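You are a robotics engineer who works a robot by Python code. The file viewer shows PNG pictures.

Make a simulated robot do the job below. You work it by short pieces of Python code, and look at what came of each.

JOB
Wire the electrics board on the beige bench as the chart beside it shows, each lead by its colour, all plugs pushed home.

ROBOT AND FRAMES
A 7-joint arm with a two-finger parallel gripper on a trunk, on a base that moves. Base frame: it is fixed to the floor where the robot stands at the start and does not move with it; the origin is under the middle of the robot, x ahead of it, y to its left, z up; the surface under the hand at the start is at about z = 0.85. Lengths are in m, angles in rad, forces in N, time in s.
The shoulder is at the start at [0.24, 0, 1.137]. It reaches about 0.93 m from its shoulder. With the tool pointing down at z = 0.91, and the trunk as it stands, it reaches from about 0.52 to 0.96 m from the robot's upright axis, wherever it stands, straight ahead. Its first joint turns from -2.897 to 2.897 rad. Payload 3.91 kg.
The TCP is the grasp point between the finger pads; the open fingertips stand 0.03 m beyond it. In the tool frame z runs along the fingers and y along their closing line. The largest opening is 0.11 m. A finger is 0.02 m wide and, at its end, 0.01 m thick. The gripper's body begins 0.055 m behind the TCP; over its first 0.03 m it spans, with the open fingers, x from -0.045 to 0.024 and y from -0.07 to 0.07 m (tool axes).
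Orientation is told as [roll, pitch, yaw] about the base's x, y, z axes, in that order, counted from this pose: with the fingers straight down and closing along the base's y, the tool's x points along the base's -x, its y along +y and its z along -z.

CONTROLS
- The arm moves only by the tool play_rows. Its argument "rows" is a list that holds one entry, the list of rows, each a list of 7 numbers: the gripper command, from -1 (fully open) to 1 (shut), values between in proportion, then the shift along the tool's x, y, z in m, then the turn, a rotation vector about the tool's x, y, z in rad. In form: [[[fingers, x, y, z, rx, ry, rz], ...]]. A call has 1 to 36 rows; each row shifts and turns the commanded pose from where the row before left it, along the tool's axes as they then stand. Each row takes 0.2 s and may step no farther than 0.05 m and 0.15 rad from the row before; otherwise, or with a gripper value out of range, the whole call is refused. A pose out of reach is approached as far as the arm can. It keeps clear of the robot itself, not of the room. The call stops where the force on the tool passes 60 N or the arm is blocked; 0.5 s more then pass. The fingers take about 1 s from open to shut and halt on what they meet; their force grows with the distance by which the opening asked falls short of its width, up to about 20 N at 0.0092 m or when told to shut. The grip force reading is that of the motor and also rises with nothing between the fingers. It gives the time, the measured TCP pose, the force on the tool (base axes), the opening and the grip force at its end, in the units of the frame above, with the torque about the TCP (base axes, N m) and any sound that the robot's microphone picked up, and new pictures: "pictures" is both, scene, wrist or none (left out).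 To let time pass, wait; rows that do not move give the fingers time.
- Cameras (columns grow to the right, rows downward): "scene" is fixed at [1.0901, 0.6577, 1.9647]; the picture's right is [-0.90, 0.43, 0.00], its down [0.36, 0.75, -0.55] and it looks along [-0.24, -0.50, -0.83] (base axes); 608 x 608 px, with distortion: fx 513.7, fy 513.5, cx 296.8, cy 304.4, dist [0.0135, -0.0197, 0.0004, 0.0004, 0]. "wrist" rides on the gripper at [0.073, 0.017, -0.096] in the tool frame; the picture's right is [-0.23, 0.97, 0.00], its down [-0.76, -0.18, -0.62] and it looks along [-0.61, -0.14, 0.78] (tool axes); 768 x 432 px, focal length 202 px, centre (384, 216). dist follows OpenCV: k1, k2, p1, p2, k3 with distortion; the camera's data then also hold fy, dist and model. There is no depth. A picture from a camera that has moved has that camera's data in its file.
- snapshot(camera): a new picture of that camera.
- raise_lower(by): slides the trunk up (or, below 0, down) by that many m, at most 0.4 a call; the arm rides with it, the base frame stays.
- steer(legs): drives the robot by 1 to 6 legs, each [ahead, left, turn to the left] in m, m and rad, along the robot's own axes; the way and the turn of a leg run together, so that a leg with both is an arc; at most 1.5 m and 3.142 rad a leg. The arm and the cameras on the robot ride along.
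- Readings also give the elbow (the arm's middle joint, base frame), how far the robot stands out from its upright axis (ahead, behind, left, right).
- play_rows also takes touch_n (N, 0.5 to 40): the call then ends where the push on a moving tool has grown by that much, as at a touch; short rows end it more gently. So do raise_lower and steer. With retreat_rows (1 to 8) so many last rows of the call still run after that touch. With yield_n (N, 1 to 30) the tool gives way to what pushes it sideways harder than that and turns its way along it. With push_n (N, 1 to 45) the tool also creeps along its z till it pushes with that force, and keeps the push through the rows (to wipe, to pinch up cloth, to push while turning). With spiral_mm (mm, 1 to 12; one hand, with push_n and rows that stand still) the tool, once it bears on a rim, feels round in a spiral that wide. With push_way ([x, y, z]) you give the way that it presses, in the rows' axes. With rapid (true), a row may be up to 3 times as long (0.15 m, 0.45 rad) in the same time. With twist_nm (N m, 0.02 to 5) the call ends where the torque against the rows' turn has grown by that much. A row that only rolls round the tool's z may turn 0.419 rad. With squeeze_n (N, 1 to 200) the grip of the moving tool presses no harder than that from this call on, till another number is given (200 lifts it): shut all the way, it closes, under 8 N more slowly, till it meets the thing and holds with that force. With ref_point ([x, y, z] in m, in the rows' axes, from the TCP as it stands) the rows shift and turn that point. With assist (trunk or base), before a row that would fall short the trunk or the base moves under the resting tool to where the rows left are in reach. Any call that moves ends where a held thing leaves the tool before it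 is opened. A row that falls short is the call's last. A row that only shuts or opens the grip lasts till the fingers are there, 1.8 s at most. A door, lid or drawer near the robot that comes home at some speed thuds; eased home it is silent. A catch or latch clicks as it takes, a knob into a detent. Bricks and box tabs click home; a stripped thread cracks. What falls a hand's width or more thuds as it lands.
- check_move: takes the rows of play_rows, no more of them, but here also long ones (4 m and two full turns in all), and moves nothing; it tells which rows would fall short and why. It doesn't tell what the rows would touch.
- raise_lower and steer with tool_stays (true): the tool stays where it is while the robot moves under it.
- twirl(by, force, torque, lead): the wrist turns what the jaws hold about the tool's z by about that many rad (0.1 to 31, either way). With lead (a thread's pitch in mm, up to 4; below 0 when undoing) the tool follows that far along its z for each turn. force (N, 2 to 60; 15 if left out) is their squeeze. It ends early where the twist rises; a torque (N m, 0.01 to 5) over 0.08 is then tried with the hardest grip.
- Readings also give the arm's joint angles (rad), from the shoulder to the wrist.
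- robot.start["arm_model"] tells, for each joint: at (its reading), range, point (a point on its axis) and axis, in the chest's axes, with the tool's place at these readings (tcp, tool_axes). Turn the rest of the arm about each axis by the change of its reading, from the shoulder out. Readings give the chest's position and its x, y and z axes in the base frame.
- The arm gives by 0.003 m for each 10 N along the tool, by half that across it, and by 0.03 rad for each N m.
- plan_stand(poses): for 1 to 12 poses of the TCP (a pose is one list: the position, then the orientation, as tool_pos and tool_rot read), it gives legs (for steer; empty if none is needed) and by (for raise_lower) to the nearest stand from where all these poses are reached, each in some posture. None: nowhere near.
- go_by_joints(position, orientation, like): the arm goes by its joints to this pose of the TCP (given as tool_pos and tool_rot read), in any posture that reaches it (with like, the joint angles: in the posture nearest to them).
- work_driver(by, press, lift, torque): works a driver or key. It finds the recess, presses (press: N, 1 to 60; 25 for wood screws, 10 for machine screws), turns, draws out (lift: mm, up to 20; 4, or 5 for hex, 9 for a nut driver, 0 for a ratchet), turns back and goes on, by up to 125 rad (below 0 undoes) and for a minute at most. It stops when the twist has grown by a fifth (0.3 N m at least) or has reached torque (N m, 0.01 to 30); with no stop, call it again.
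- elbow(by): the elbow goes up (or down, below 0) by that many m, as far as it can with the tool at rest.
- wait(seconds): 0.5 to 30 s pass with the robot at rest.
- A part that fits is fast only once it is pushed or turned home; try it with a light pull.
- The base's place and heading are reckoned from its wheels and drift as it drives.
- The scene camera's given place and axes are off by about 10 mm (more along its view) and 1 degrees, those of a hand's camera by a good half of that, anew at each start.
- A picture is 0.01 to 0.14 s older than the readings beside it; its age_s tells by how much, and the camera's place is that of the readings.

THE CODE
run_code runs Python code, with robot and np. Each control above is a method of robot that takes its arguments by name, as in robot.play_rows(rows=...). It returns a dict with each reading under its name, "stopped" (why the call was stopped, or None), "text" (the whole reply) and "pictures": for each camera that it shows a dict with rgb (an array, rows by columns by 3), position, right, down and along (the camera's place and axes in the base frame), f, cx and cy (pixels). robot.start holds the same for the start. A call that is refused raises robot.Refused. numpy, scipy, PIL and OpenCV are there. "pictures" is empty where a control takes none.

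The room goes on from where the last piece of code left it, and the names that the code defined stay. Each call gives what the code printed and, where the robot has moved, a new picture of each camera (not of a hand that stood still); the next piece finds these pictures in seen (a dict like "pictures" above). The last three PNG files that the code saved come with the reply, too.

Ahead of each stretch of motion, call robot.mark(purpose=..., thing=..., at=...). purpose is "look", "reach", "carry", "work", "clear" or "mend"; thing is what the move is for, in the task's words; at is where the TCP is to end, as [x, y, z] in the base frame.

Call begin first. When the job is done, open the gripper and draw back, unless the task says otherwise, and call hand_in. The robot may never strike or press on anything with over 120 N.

Request:
begin()

```text
The code runs in /workdir/runs/start0.
t: 0.0
tool_pos: [0.5939, -0.2199, 1.3131]
tool_rot: [0.0, 0.001, 0.0]
contact_force: [0.7, 0.8, -0.2]
torque: [-0.03, 0.02, 0.02]
finger_gap: 0.1101
gripper_force: 0.0
joint angles: [-0.421, 2.145, 1.063, 1.546, 0.941, 2.005, 1.717]
elbow: [0.5186, 0.093, 1.3484]
trunk travel left (down, up): [-0.652, 0.031]
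robot x, y, heading: [0.0023, 0.001, 0.001]
stands out: [0.64, 0.34, 0.34, 0.34]
chest position: [0.1403, -0.0005, 1.136]
chest axes: [[1.0, 0.0, 0.0], [0.0, 1.0, 0.0], [0.0, 0.0, 1.0]]
at 0 s; pictures: scene, wrist
```

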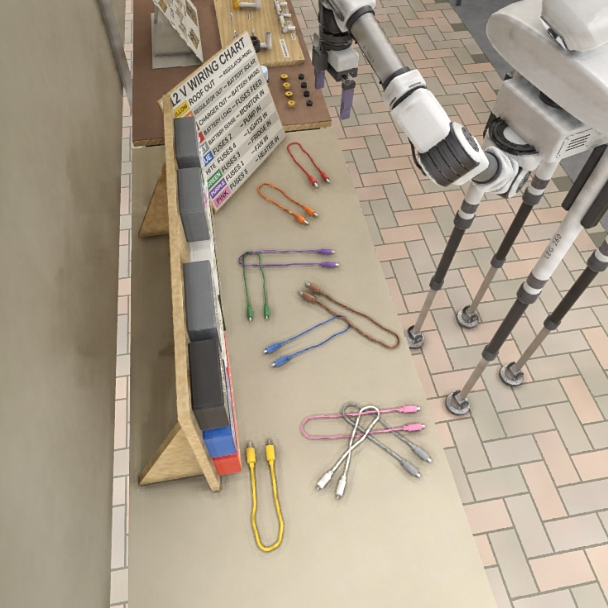

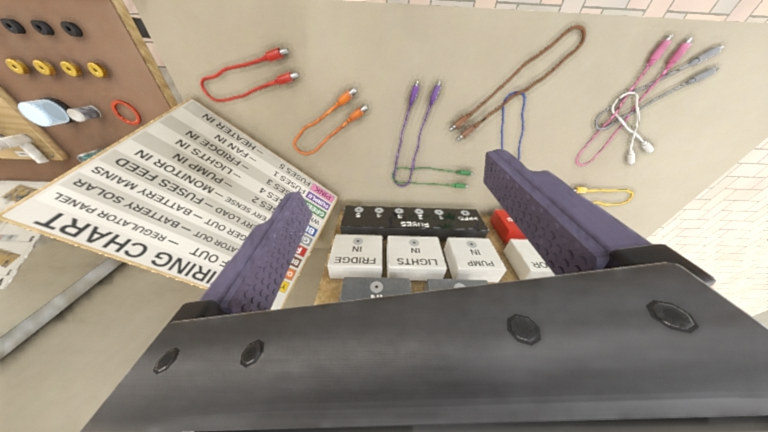

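```python
from PIL import Image
import cv2, pprint
s=robot.start
print({k:(v if k not in('pictures','text') else None) for k,v in s.items()})
for k,p in s['pictures'].items():
    print(k,{a:b for a,b in p.items() if a!='rgb'})
def crop(img,box,sc,name,rot=0):
    im=Image.fromarray(img).crop(box)
    im=im.resize((int(im.width*sc),int(im.height*sc)),Image.LANCZOS)
    if rot: im=im.rotate(rot,expand=True,resample=Image.BICUBIC)
    im.save(name)
S0=s['pictures']['scene'];W0=s['pictures']['wrist']
crop(S0['rgb'],(150,20,310,220),6,'a.png')
crop(W0['rgb'],(0,80,360,330),4,'b.png',180)
crop(W0['rgb'],(300,170,580,320),4,'c.png',180)
```

```text
{'stopped': None, 'text': None, 't': 0.0, 'tool_pos': [0.5939, -0.2199, 1.3131], 'tool_rot': [0.0, 0.001, 0.0], 'contact_force': [0.7, 0.8, -0.2], 'torque': [-0.03, 0.02, 0.02], 'finger_gap': 0.1101, 'gripper_force': 0.0, 'joint angles': [-0.421, 2.145, 1.063, 1.546, 0.941, 2.005, 1.717], 'elbow': [0.5186, 0.093, 1.3484], 'trunk travel left (down, up)': [-0.652, 0.031], 'robot x, y, heading': [0.0023, 0.001, 0.001], 'stands out': [0.64, 0.34, 0.34, 0.34], 'chest position': [0.1403, -0.0005, 1.136], 'chest axes': [[1.0, 0.0, 0.0], [0.0, 1.0, 0.0], [0.0, 0.0, 1.0]], 'pictures': None, 'arm_model': {'at': [-0.42028, 2.14571, 1.06221, 1.54671, 0.94143, 2.00608, 1.71793], 'range': [[-2.86234, 2.86234], [-1.15192, 2.16421], [-2.56563, 2.56563], [0.03491, 2.56563], [-2.86234, 2.86234], [-2.00713, 2.00713], [-3.00197, 3.00197]], 'point': [[0.1, 0.0, 0.1], [0.1, 0.0, 0.0], [0.1828, 0.037, 0.0587], [0.3799, 0.0913, 0.2102], [0.4221, 0.0009, 0.2776], [0.4547, -0.2187, 0.3808], [0.4547, -0.2187, 0.3108]], 'axis': [[0.0, 0.0, -1.0], [0.408, -0.913, 0.0], [0.7662, 0.3425, 0.5437], [0.6323, -0.2508, -0.733], [0.1331, -0.8969, 0.4217], [0.9892, 0.1467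, -0.0001], [-0.0001, 0.0, -1.0]], 'slides': [False, False, False, False, False, False, False], 'tcp': [0.4547, -0.2187, 0.1758], 'tool_axes': [[-1.0, -0.0001, 0.0001], [-0.0001, 1.0, 0.0], [-0.0001, 0.0, -1.0]]}}
scene {'position': array([1.0901, 0.6577, 1.9647]), 'right': array([-0.9016,  0.4326,  0.    ]), 'down': array([ 0.3607,  0.7516, -0.5522]), 'along': array([-0.2389, -0.4979, -0.8337]), 'f': 513.7, 'cx': 296.8, 'cy': 304.4, 'fy': 513.5, 'dist': array([ 0.0135, -0.0197,  0.0004,  0.0004,  0.    ]), 'model': 'radial', 'age_s': 0.096}
wrist {'position': array([ 0.5229, -0.2018,  1.4077]), 'right': array([2.271e-01, 9.739e-01, 1.000e-04]), 'down': array([ 0.7609, -0.1775,  0.6242]), 'along': array([ 0.6079, -0.1416, -0.7813]), 'f': 201.8, 'cx': 384.0, 'cy': 216.0, 'age_s': 0.088}
at 0 s; pictures: a.png, b.png, c.png
```

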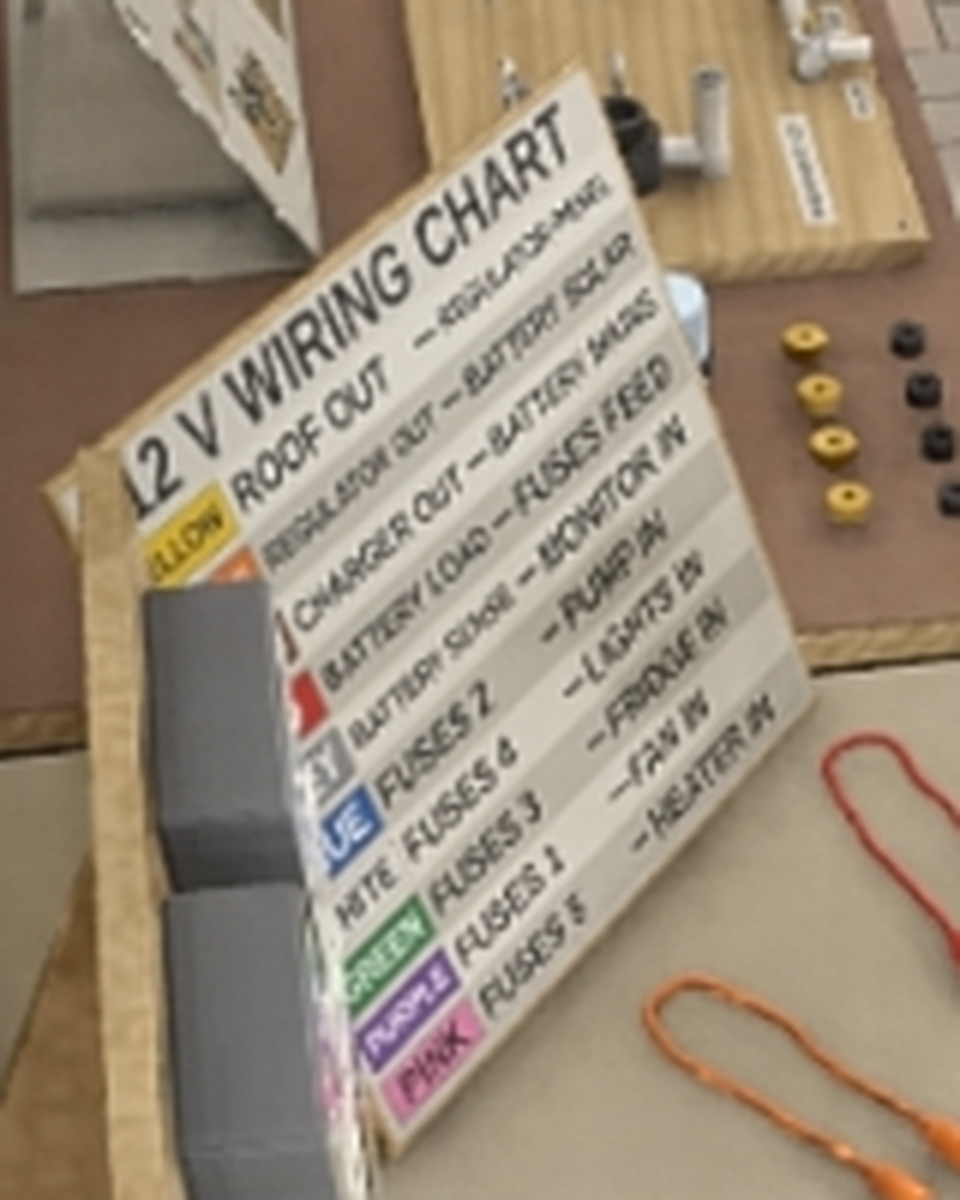

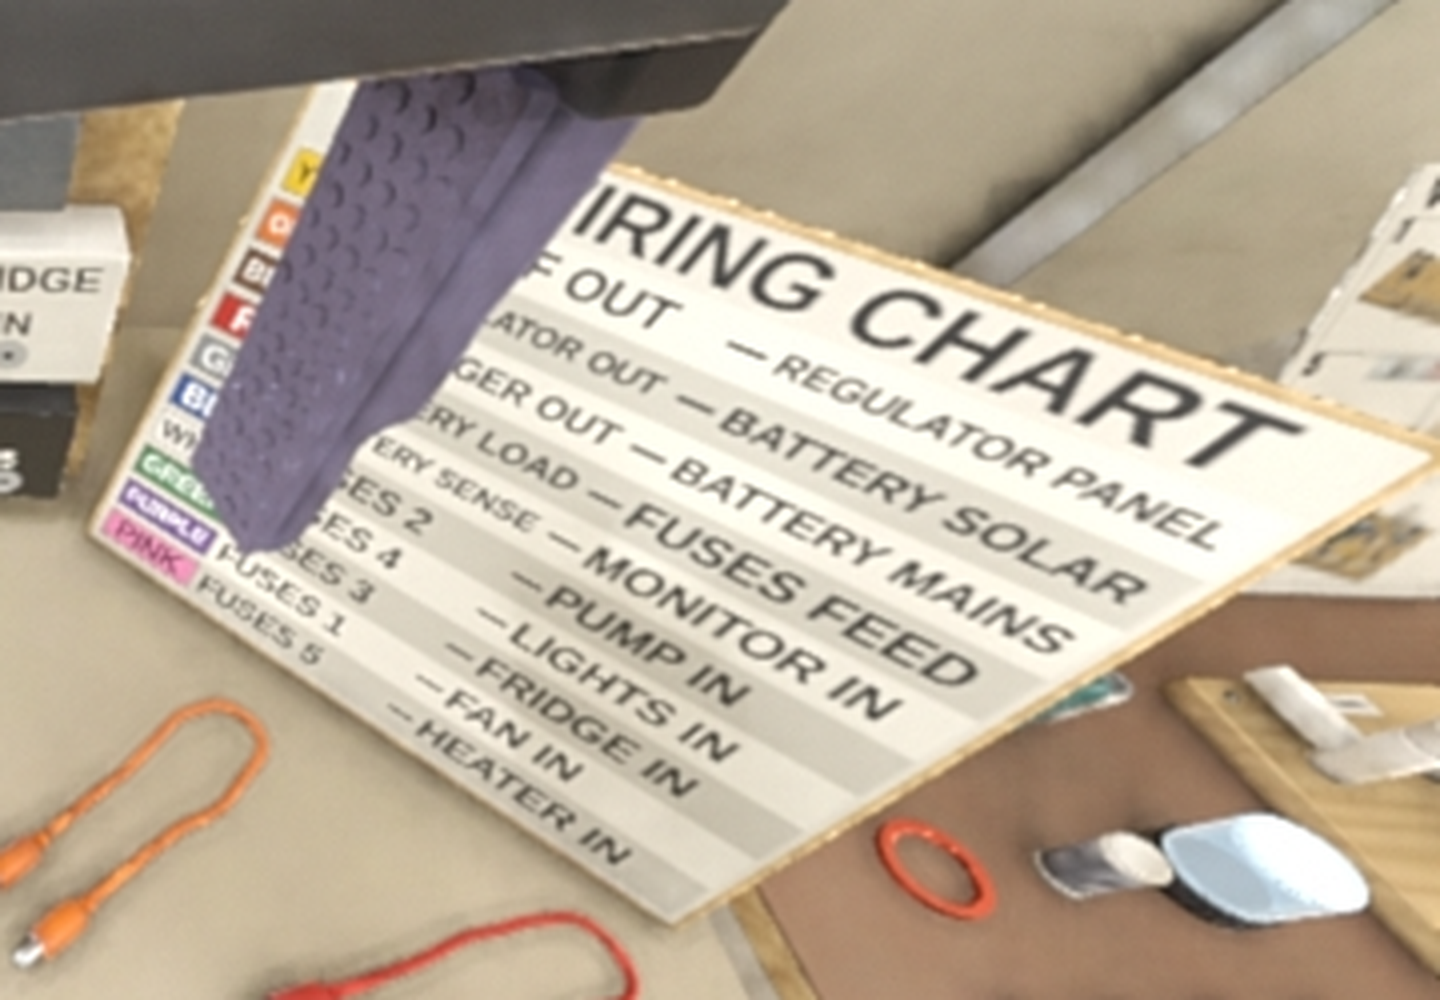

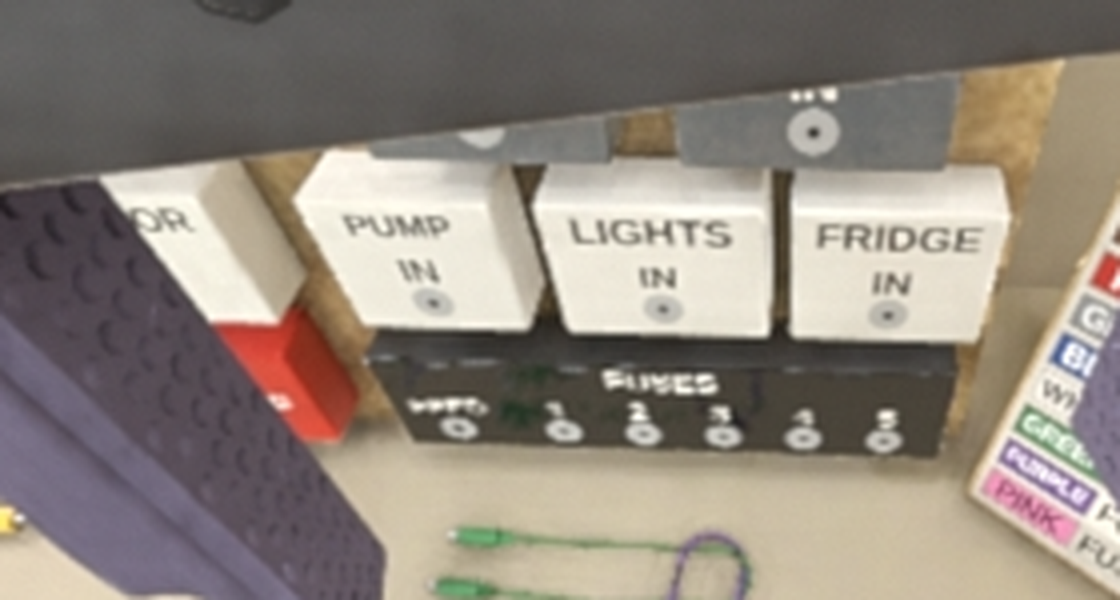

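```python
def snap(cam,n=1):
    ps=[robot.snapshot(camera=cam)['pictures'][cam] for _ in range(n)]
    p=dict(ps[-1]); p['rgb']=np.mean([q['rgb'].astype(float) for q in ps],0).round().astype(np.uint8)
    return p
S0=snap('scene',6);W0=snap('wrist',6)
def gcrop(img,box,sc,name,step=10,marks=None):
    from PIL import ImageDraw
    box=tuple(int(b) for b in box)
    im=Image.fromarray(img).crop(box)
    im=im.resize((int(im.width*sc),int(im.height*sc)),Image.BICUBIC)
    d=ImageDraw.Draw(im)
    for x in range((box[0]//step+1)*step,box[2],step):
        X=(x+.5-box[0])*sc; d.line([X,0,X,8],fill=(0,0,255)); d.text((X+2,8),str(x),fill=(0,0,255))
    for y in range((box[1]//step+1)*step,box[3],step):
        Y=(y+.5-box[1])*sc; d.line([0,Y,8,Y],fill=(0,0,255)); d.text((10,Y-5),str(y),fill=(0,0,255))
    for m in (marks or []):
        X=(m[0]+.5-box[0])*sc;Y=(m[1]+.5-box[1])*sc
        c=m[2] if len(m)>2 else (255,0,255)
        d.line([X-4,Y,X+4,Y],fill=c);d.line([X,Y-4,X,Y+4],fill=c)
    im.save(name)
gcrop(S0['rgb'],(225,130,415,380),5,'a.png')
gcrop(S0['rgb'],(130,370,450,570),4,'b.png',20)
gcrop(S0['rgb'],(130,80,260,500),3,'c.png',20)
```

```text
at 0 s; pictures: a.png, b.png, c.png
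```

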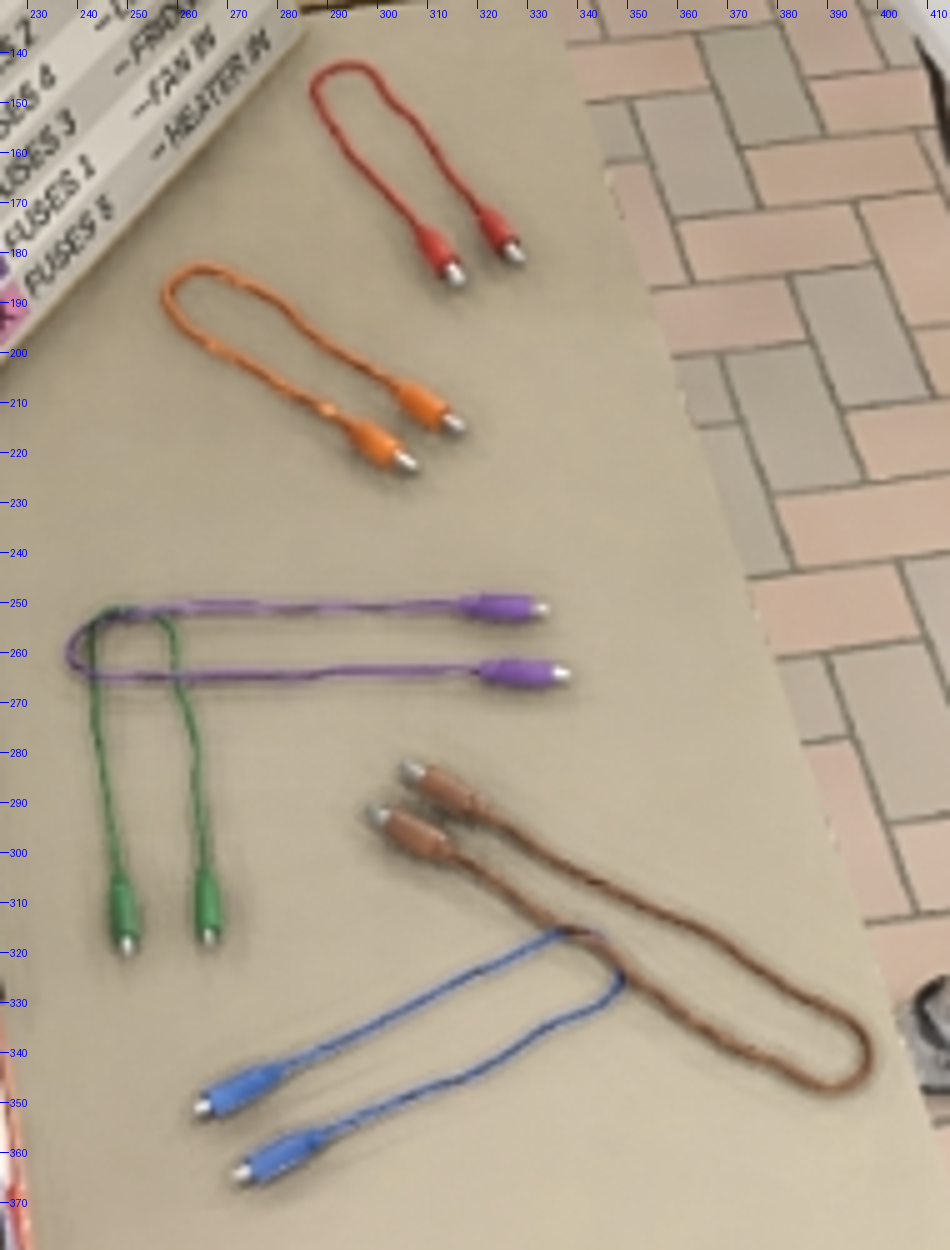

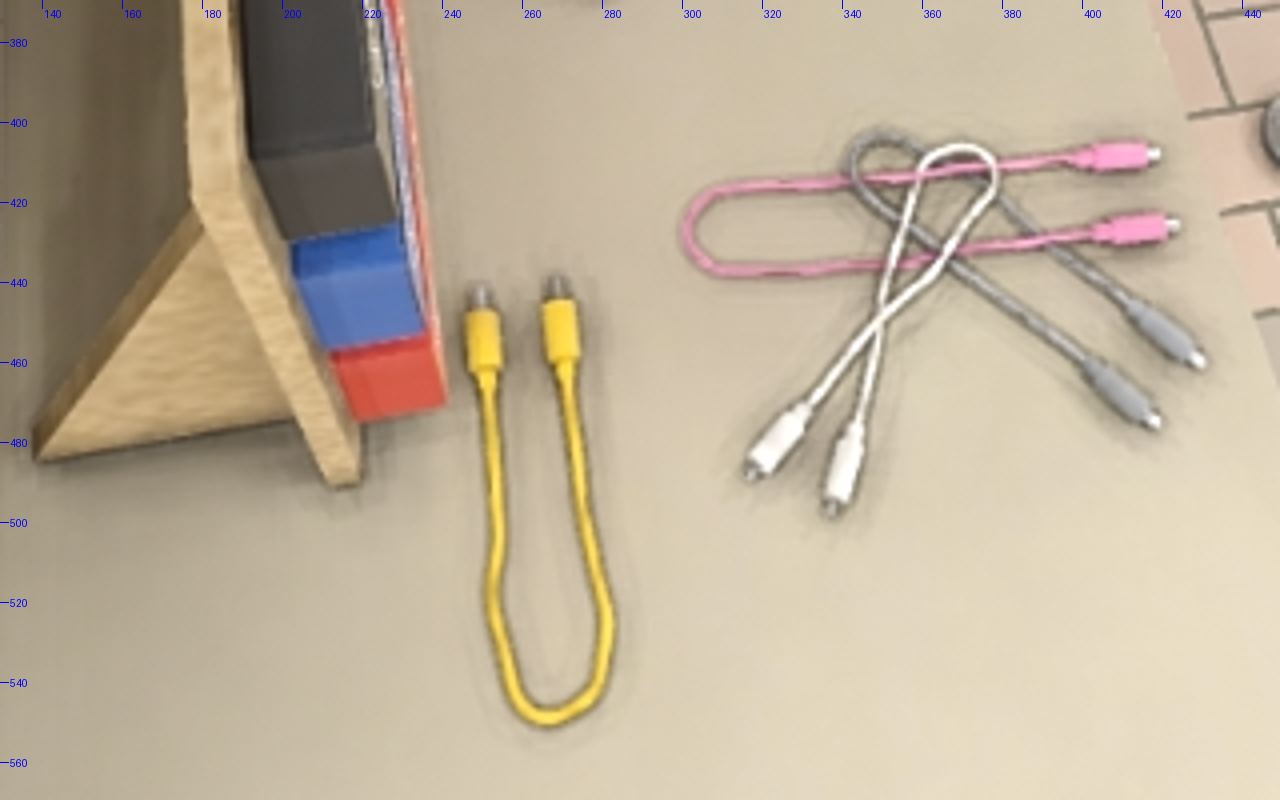

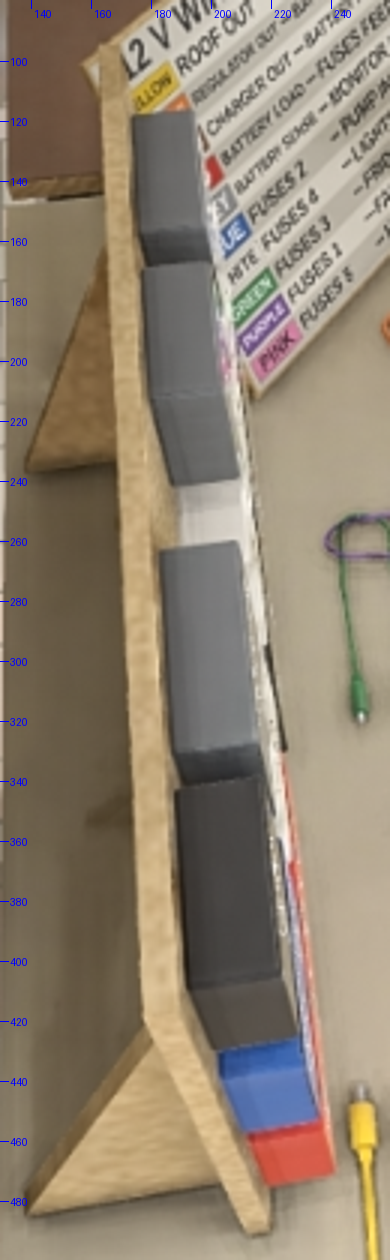

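```python
gcrop(W0['rgb'],(190,30,490,200),5,'a.png')
gcrop(W0['rgb'],(470,10,750,220),5,'b.png')
gcrop(W0['rgb'],(300,180,570,310),5,'c.png')
```

```text
at 0 s; pictures: a.png, b.png, c.png
```

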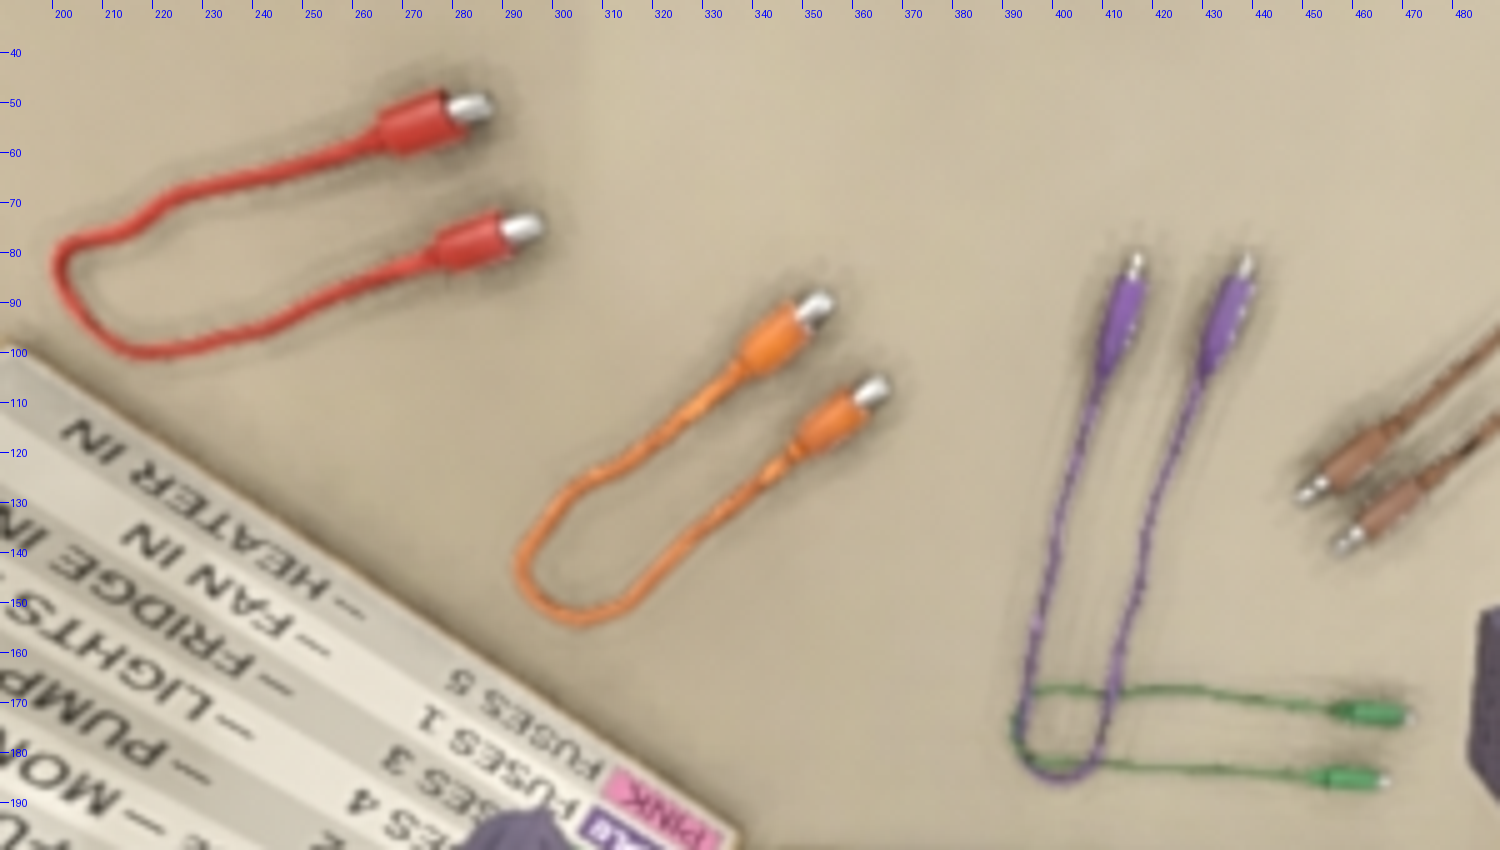

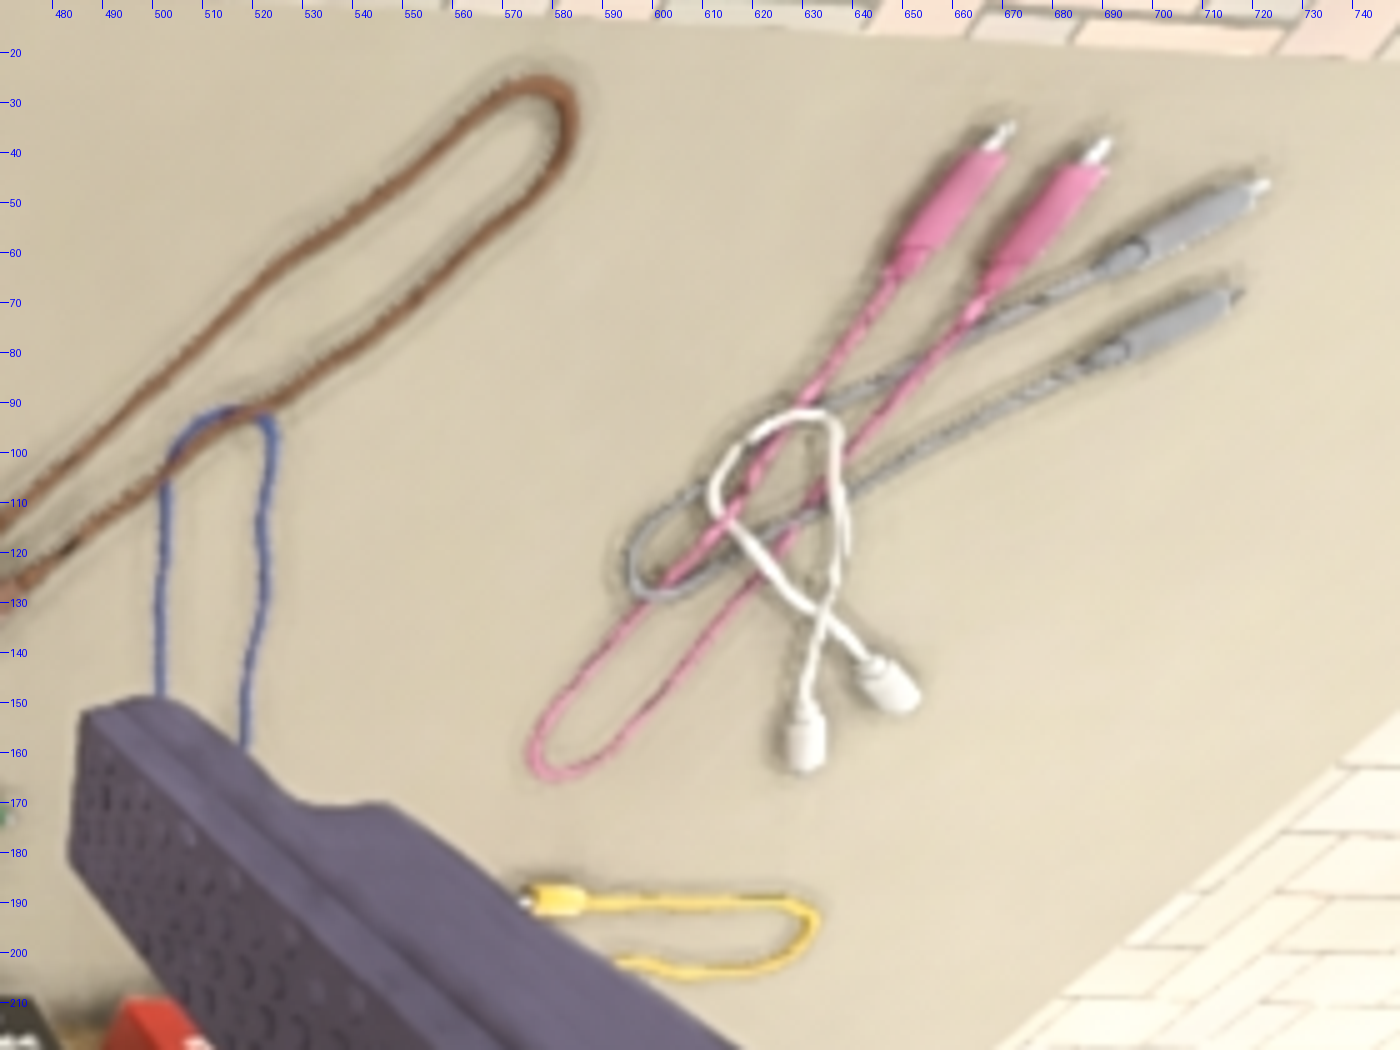

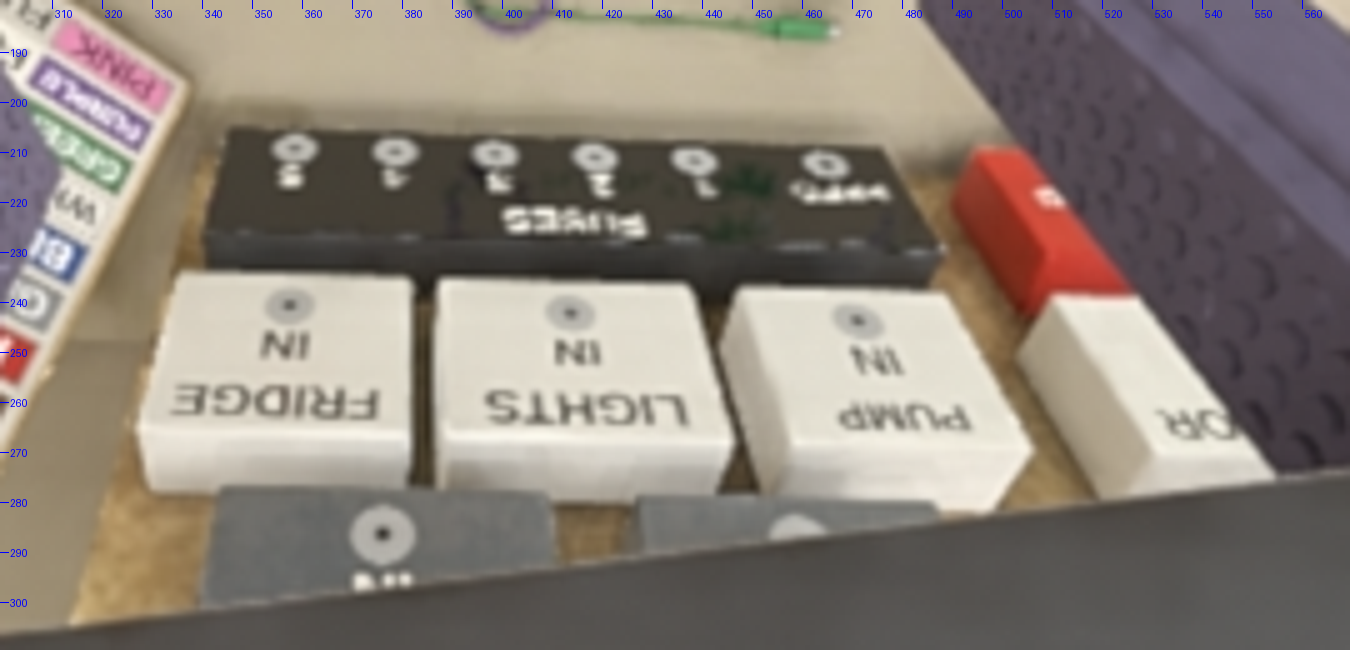

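```python
from scipy.spatial.transform import Rotation as Rot
np.set_printoptions(precision=4,suppress=True,linewidth=160)
def camR(p):
    M=np.array([p['right'],p['down'],p['along']],float).T
    u,_,vt=np.linalg.svd(M); return u@vt
def ray(p,uv):
    if 'dist' in p and p.get('dist') is not None:
        K=np.array([[p['f'],0,p['cx']],[0,p.get('fy',p['f']),p['cy']],[0,0,1]])
        n=cv2.undistortPoints(np.array([[uv]],float),K,np.array(p['dist'],float))[0,0]
    else: n=[(uv[0]-p['cx'])/p['f'],(uv[1]-p['cy'])/p['f']]
    d=camR(p)@np.array([n[0],n[1],1]); return np.array(p['position'],float),d/np.linalg.norm(d)
def proj(p,X):
    X=np.atleast_2d(X); c=(X-p['position'])@camR(p)
    if 'dist' in p and p.get('dist') is not None:
        K=np.array([[p['f'],0,p['cx']],[0,p.get('fy',p['f']),p['cy']],[0,0,1]])
        r=cv2.projectPoints(c,np.zeros(3),np.zeros(3),K,np.array(p['dist'],float))[0][:,0]
    else: r=c[:,:2]/c[:,2:]*p['f']+[p['cx'],p['cy']]
    return r if len(r)>1 else r[0]
def onz(p,uv,z):
    o,d=ray(p,uv); return o+d*(z-o[2])/d[2]
def onplane(p,uv,P,n):
    o,d=ray(p,uv); return o+d*((P-o)@n)/(d@n)
def tri(obs):
    A=np.zeros((3,3));b=np.zeros(3);rs=[ray(p,uv) for p,uv in obs]
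    for o,d in rs:
        M=np.eye(3)-np.outer(d,d);A+=M;b+=M@o
    X=np.linalg.solve(A,b)
    return X,[float(np.linalg.norm(np.cross(X-o,d))) for o,d in rs]
pairs={'redA':((324.2,176.3),(272.5,54)),'redB':((312.3,179.6),(283.5,77.7)),
'orA':((309.5,211),(344,97.5)),'orB':((299.3,218.3),(355.5,114)),
'puA':((325,251),(414,91.5)),'puB':((329,264),(435,92)),
'grA':((266,311),(464.5,172)),'grB':((249,312),(459.5,185.3)),
'brA':((314,287.5),(460,122.5)),'brB':((308,296.5),(468,131.5)),
'piA':((409.5,408.5),(660,50)),'piB':((414.3,426.3),(679.5,52.5)),
'gyA':((421.7,453.5),(708,53.5)),'gyB':((411,469),(704,74)),
'whA':((323,481),(631,158)),'whB':((340,488),(648,147)),
'yeA':((269.7,452),(582,189.5)),
'chartBL':((214.5,212.5),(338,197)),'chartBR':((286,134),(193,98))}
for k,(a,b) in pairs.items():
    X,e=tri([(S0,a),(W0,b)]); print(k,X,np.round(e,4),onz(S0,a,.857),onz(W0,b,.857))
```

```text
redA [ 0.4597 -0.4557  0.797 ] [0.0028 0.0028] [ 0.4903 -0.3963  0.857 ] [ 0.4678 -0.4325  0.857 ]
redB [ 0.5071 -0.4498  0.8073] [0.0036 0.0036] [ 0.5301 -0.3992  0.857 ] [ 0.5108 -0.4318  0.857 ]
orA [ 0.5809 -0.3186  0.819 ] [0.002 0.002] [ 0.5965 -0.2847  0.857 ] [ 0.5786 -0.3124  0.857 ]
orB [ 0.6234 -0.3015  0.8232] [0.0018 0.0018] [ 0.6361 -0.2717  0.857 ] [ 0.6189 -0.2969  0.857 ]
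puA [ 0.611  -0.1478  0.8296] [0.0033 0.0033] [ 0.6251 -0.1304  0.857 ] [ 0.6042 -0.1486  0.857 ]
puB [ 0.6235 -0.0986  0.8335] [0.0038 0.0038] [ 0.6363 -0.0851  0.857 ] [ 0.6164 -0.1008  0.857 ]
grA [ 0.8499 -0.0268  0.845 ] [0.0003 0.0003] [ 0.8527 -0.0197  0.857 ] [ 0.8426 -0.0304  0.857 ]
grB [ 0.8917 -0.042   0.8474] [0.0003 0.0003] [ 0.8932 -0.0357  0.857 ] [ 0.8856 -0.0448  0.857 ]
brA [ 0.7032 -0.0403  0.8436] [0.0008 0.0008] [ 0.7085 -0.0325  0.857 ] [ 0.6983 -0.0437  0.857 ]
brB [ 0.7309 -0.02    0.8451] [0.0011 0.0011] [ 0.7356 -0.0135  0.857 ] [ 0.7256 -0.0232  0.857 ]
piA [0.655  0.3655 0.853 ] [0.0081 0.0081] [0.6644 0.3637 0.857 ] [0.6474 0.3667 0.857 ]
piB [0.6688 0.4063 0.8548] [0.0082 0.0082] [0.6775 0.4039 0.857 ] [0.6615 0.4094 0.857 ]
gyA [0.686  0.4656 0.8546] [0.0099 0.0099] [0.6965 0.4625 0.857 ] [0.6772 0.4695 0.857 ]
gyB [0.7261 0.4838 0.855 ] [0.0091 0.0091] [0.7354 0.4806 0.857 ] [0.7181 0.4876 0.857 ]
whA [0.9104 0.4254 0.8575] [0.0065 0.0065] [0.9159 0.4219 0.857 ] [0.9054 0.4297 0.857 ]
whB [0.8847 0.4535 0.8582] [0.0068 0.0068] [0.8904 0.4499 0.857 ] [0.8799 0.4589 0.857 ]
yeA [0.9882 0.3229 0.864 ] [0.0056 0.0056] [0.9921 0.3173 0.857 ] [0.9892 0.3324 0.857 ]
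chartBL [ 0.848  -0.4319  0.8334] [0.0077 0.0077] [ 0.8504 -0.3999  0.857 ] [ 0.8405 -0.4292  0.857 ]
chartBR [ 0.4926 -0.6871  0.8169] [0.008 0.008] [ 0.5121 -0.6298  0.857 ] [ 0.4979 -0.6628  0.857 ]
at 0 s; pictures: none, as the robot has not moved
```

```python
from scipy.optimize import least_squares
def adj(p,x):
    q=dict(p);R=camR(p)@Rot.from_rotvec(x[3:6]).as_matrix()
    q['position']=np.array(p['position'])+camR(p)@x[:3];q['right'],q['down'],q['along']=R.T;return q
keys=[k for k in pairs if not k.startswith('chart')]
def res(x):
    S=adj(S0,x[:6]);W=adj(W0,x[6:12]);r=[]
    for i,k in enumerate(keys):
        X=np.array([x[13+2*i],x[14+2*i],x[12]+.007])
        r+=list((proj(S,X)-pairs[k][0])/.6)+list((proj(W,X)-pairs[k][1])/.6)
    r+=list(x[:3]/[.007,.007,.015])+list(x[3:6]/.012)+list(x[6:9]/.004)+list(x[9:12]/.007)+[(x[12]-.85)/.005]
    return np.array(r)
x0=np.r_[np.zeros(12),.85,np.concatenate([onz(W0,pairs[k][1],.857)[:2] for k in keys])]
f=least_squares(res,x0);print(f.x[:13],np.sqrt(np.mean(f.fun**2)))
Sa=adj(S0,f.x[:6]);Wa=adj(W0,f.x[6:12]);zt=f.x[12]
for n,uv in dict(edge1=(338,138),edge2=(410,355),edge3=(425,400),edge4=(497,605),boardL_front=(219.5,490),boardL_back=(211.5,491),chartBL=(214.5,212.5),chartBR=(286,134)).items(): print(n,onz(Sa,uv,zt))
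for n,uv in dict(edge1=(560,12),edge2=(745,21)).items(): print(n,onz(Wa,uv,zt))
print(tri([(Sa,(224.7,330)),(Wa,(476,209))]))
tips={'redA':(328.3,181.5),'redB':(316.5,185.7),'orA':(317,215),'orB':(307.5,223),'puA':(334,251),'puB':(338.3,264),'grA':(266.3,318.3),'grB':(250,320),'brA':(305,282.5),'brB':(298,291.5),'piA':(419.5,408),'piB':(424.5,425.7),'gyA':(430.5,460.5),'gyB':(419.3,476),'whA':(316,488.5),'whB':(337,499),'yeA':(268.7,438.5)}
for i,k in enumerate(keys):
    c=np.r_[f.x[13+2*i:15+2*i],zt+.007];t=onz(Sa,tips[k],zt+.007);d=t-c
    print(k,c,round(np.degrees(np.arctan2(d[1],d[0]))),round(np.linalg.norm(d),4))
# top-down rectified view
def ortho(p,x0,x1,y0,y1,z,res=.001):
    xs=np.arange(x1,x0,-res);ys=np.arange(y1,y0,-res)
    X,Y=np.meshgrid(xs,ys,indexing='ij');P=np.c_[X.ravel(),Y.ravel(),np.full(X.size,z)]
    uv=proj(p,P).reshape(X.shape+(2,)).astype(np.float32)
    back=(((P-p['position'])@camR(p))[:,2]<.01).reshape(X.shape);uv[back]=-10
    return cv2.remap(p['rgb'],uv[...,0],uv[...,1],cv2.INTER_CUBIC)
def orthosave(p,x0,x1,y0,y1,z,name,res=.001,step=.1,marks=()):
    from PIL import ImageDraw
    im=Image.fromarray(ortho(p,x0,x1,y0,y1,z,res));d=ImageDraw.Draw(im)
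    for x in np.arange(np.ceil(x0/step)*step,x1,step):
        Y=(x1-x)/res;d.line([0,Y,12,Y],fill=(0,0,255));d.text((14,Y-5),'x%.2f'%x,fill=(0,0,255))
        for y in np.arange(np.ceil(y0/step)*step,y1,step):
            X=(y1-y)/res;d.ellipse([X-1,Y-1,X+1,Y+1],fill=(0,0,255))
    for y in np.arange(np.ceil(y0/step)*step,y1,step):
        X=(y1-y)/res;d.line([X,0,X,12],fill=(0,0,255));d.text((X+2,12),'y%.2f'%y,fill=(0,0,255))
    for m in marks:
        X=(y1-m[1])/res;Y=(x1-m[0])/res;d.line([X-4,Y,X+4,Y],fill=(0,255,255));d.line([X,Y-4,X,Y+4],fill=(0,255,255))
    im.save(name)
orthosave(Sa,.35,1.25,-.75,.7,zt+.005,'a.png')
```

```text
[ 0.0029  0.0027 -0.0157  0.0172  0.0045 -0.0088 -0.0015 -0.0015  0.0029  0.0051 -0.0048  0.0028  0.8544] 0.6291976604618388
edge1 [ 0.331  -0.587   0.8544]
edge2 [0.5636 0.2329 0.8544]
edge3 [0.5969 0.3501 0.8544]
edge4 [0.7057 0.7598 0.8544]
boardL_front [1.1058 0.3378 0.8544]
boardL_back [1.1218 0.3325 0.8544]
chartBL [ 0.834  -0.4329  0.8544]
chartBR [ 0.483  -0.6806  0.8544]
edge1 [0.5363 0.1414 0.8544]
edge2 [0.6344 0.4982 0.8544]
(array([ 0.9588, -0.0089,  0.8889]), [0.00024127298033367936, 0.00024127298033375005])
redA [ 0.4645 -0.4309  0.8614] 91 0.0281
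redB [ 0.5069 -0.4309  0.8614] 91 0.0295
orA [ 0.5745 -0.3128  0.8614] 117 0.0284
orB [ 0.6146 -0.298   0.8614] 115 0.0307
puA [ 0.6017 -0.152   0.8614] 153 0.0234
puB [ 0.6137 -0.105   0.8614] 154 0.0242
grA [ 0.8364 -0.0359  0.8614] 68 0.0241
grB [ 0.8781 -0.0511  0.8614] 73 0.0256
brA [ 0.6919 -0.0495  0.8614] -65 0.0287
brB [ 0.7191 -0.0297  0.8614] -60 0.0307
piA [0.6451 0.3547 0.8614] 159 0.0242
piB [0.6589 0.3961 0.8614] 160 0.0244
gyA [0.6759 0.4559 0.8614] 110 0.0223
gyB [0.7163 0.4738 0.8614] 110 0.0221
whA [0.9001 0.4155 0.8614] 22 0.0221
whB [0.8745 0.4438 0.8614] 48 0.0238
yeA [0.9776 0.313  0.8614] -108 0.0328
at 0 s; pictures: a.png
```

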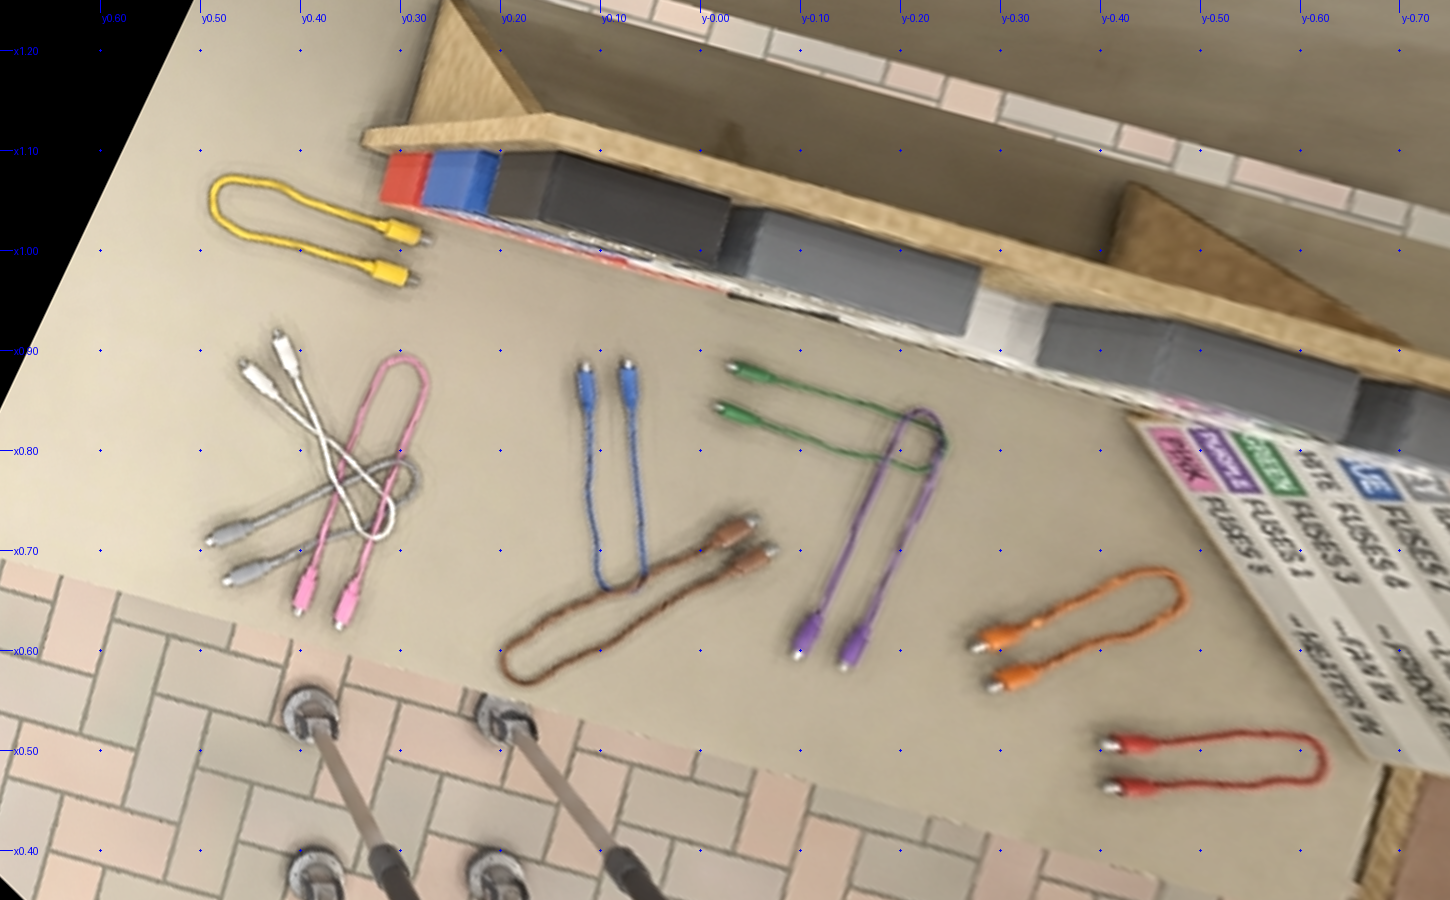

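```python
def RT(rpy): # tool rotation from reading
    return Rot.from_euler('xyz',rpy).as_matrix()@np.diag([-1.,1,-1])
def RPY(R): return Rot.from_matrix(R@np.diag([-1.,1,-1])).as_euler('xyz')
R0=RT(s['tool_rot']);p0=np.array(s['tool_pos'])
pts=[[x,y,z] for x in(-.01,.01) for y in(-.055,.055) for z in(.03,0,-.055)]
box=[[x,y,z] for x in(-.045,.024) for y in(-.07,.07) for z in(-.055,-.085)]
gcrop(S0['rgb'],(290,0,400,130),8,'a.png',marks=[tuple(u)+((0,255,0),) for u in proj(Sa,p0+np.array(pts)@R0.T)]+[tuple(u) for u in proj(Sa,p0+np.array(box)@R0.T)]+[tuple(proj(Sa,W0['position']))+((255,0,0),)])
gcrop(W0['rgb'],(150,130,730,432),2.5,'b.png',20,marks=[tuple(u)+((0,255,0),) for u in proj(Wa,p0+np.array(pts)@R0.T)])
gcrop(S0['rgb'],(290,0,608,430),2.5,'c.png',20)
print((W0['position']-p0)@R0, R0.T@camR(W0))
```

```text
[ 0.0711  0.0181 -0.0945] [[-0.2271 -0.7602 -0.6087]
 [ 0.9739 -0.1775 -0.1416]
 [-0.0004 -0.6249  0.7807]]
at 0 s; pictures: a.png, b.png, c.png
```

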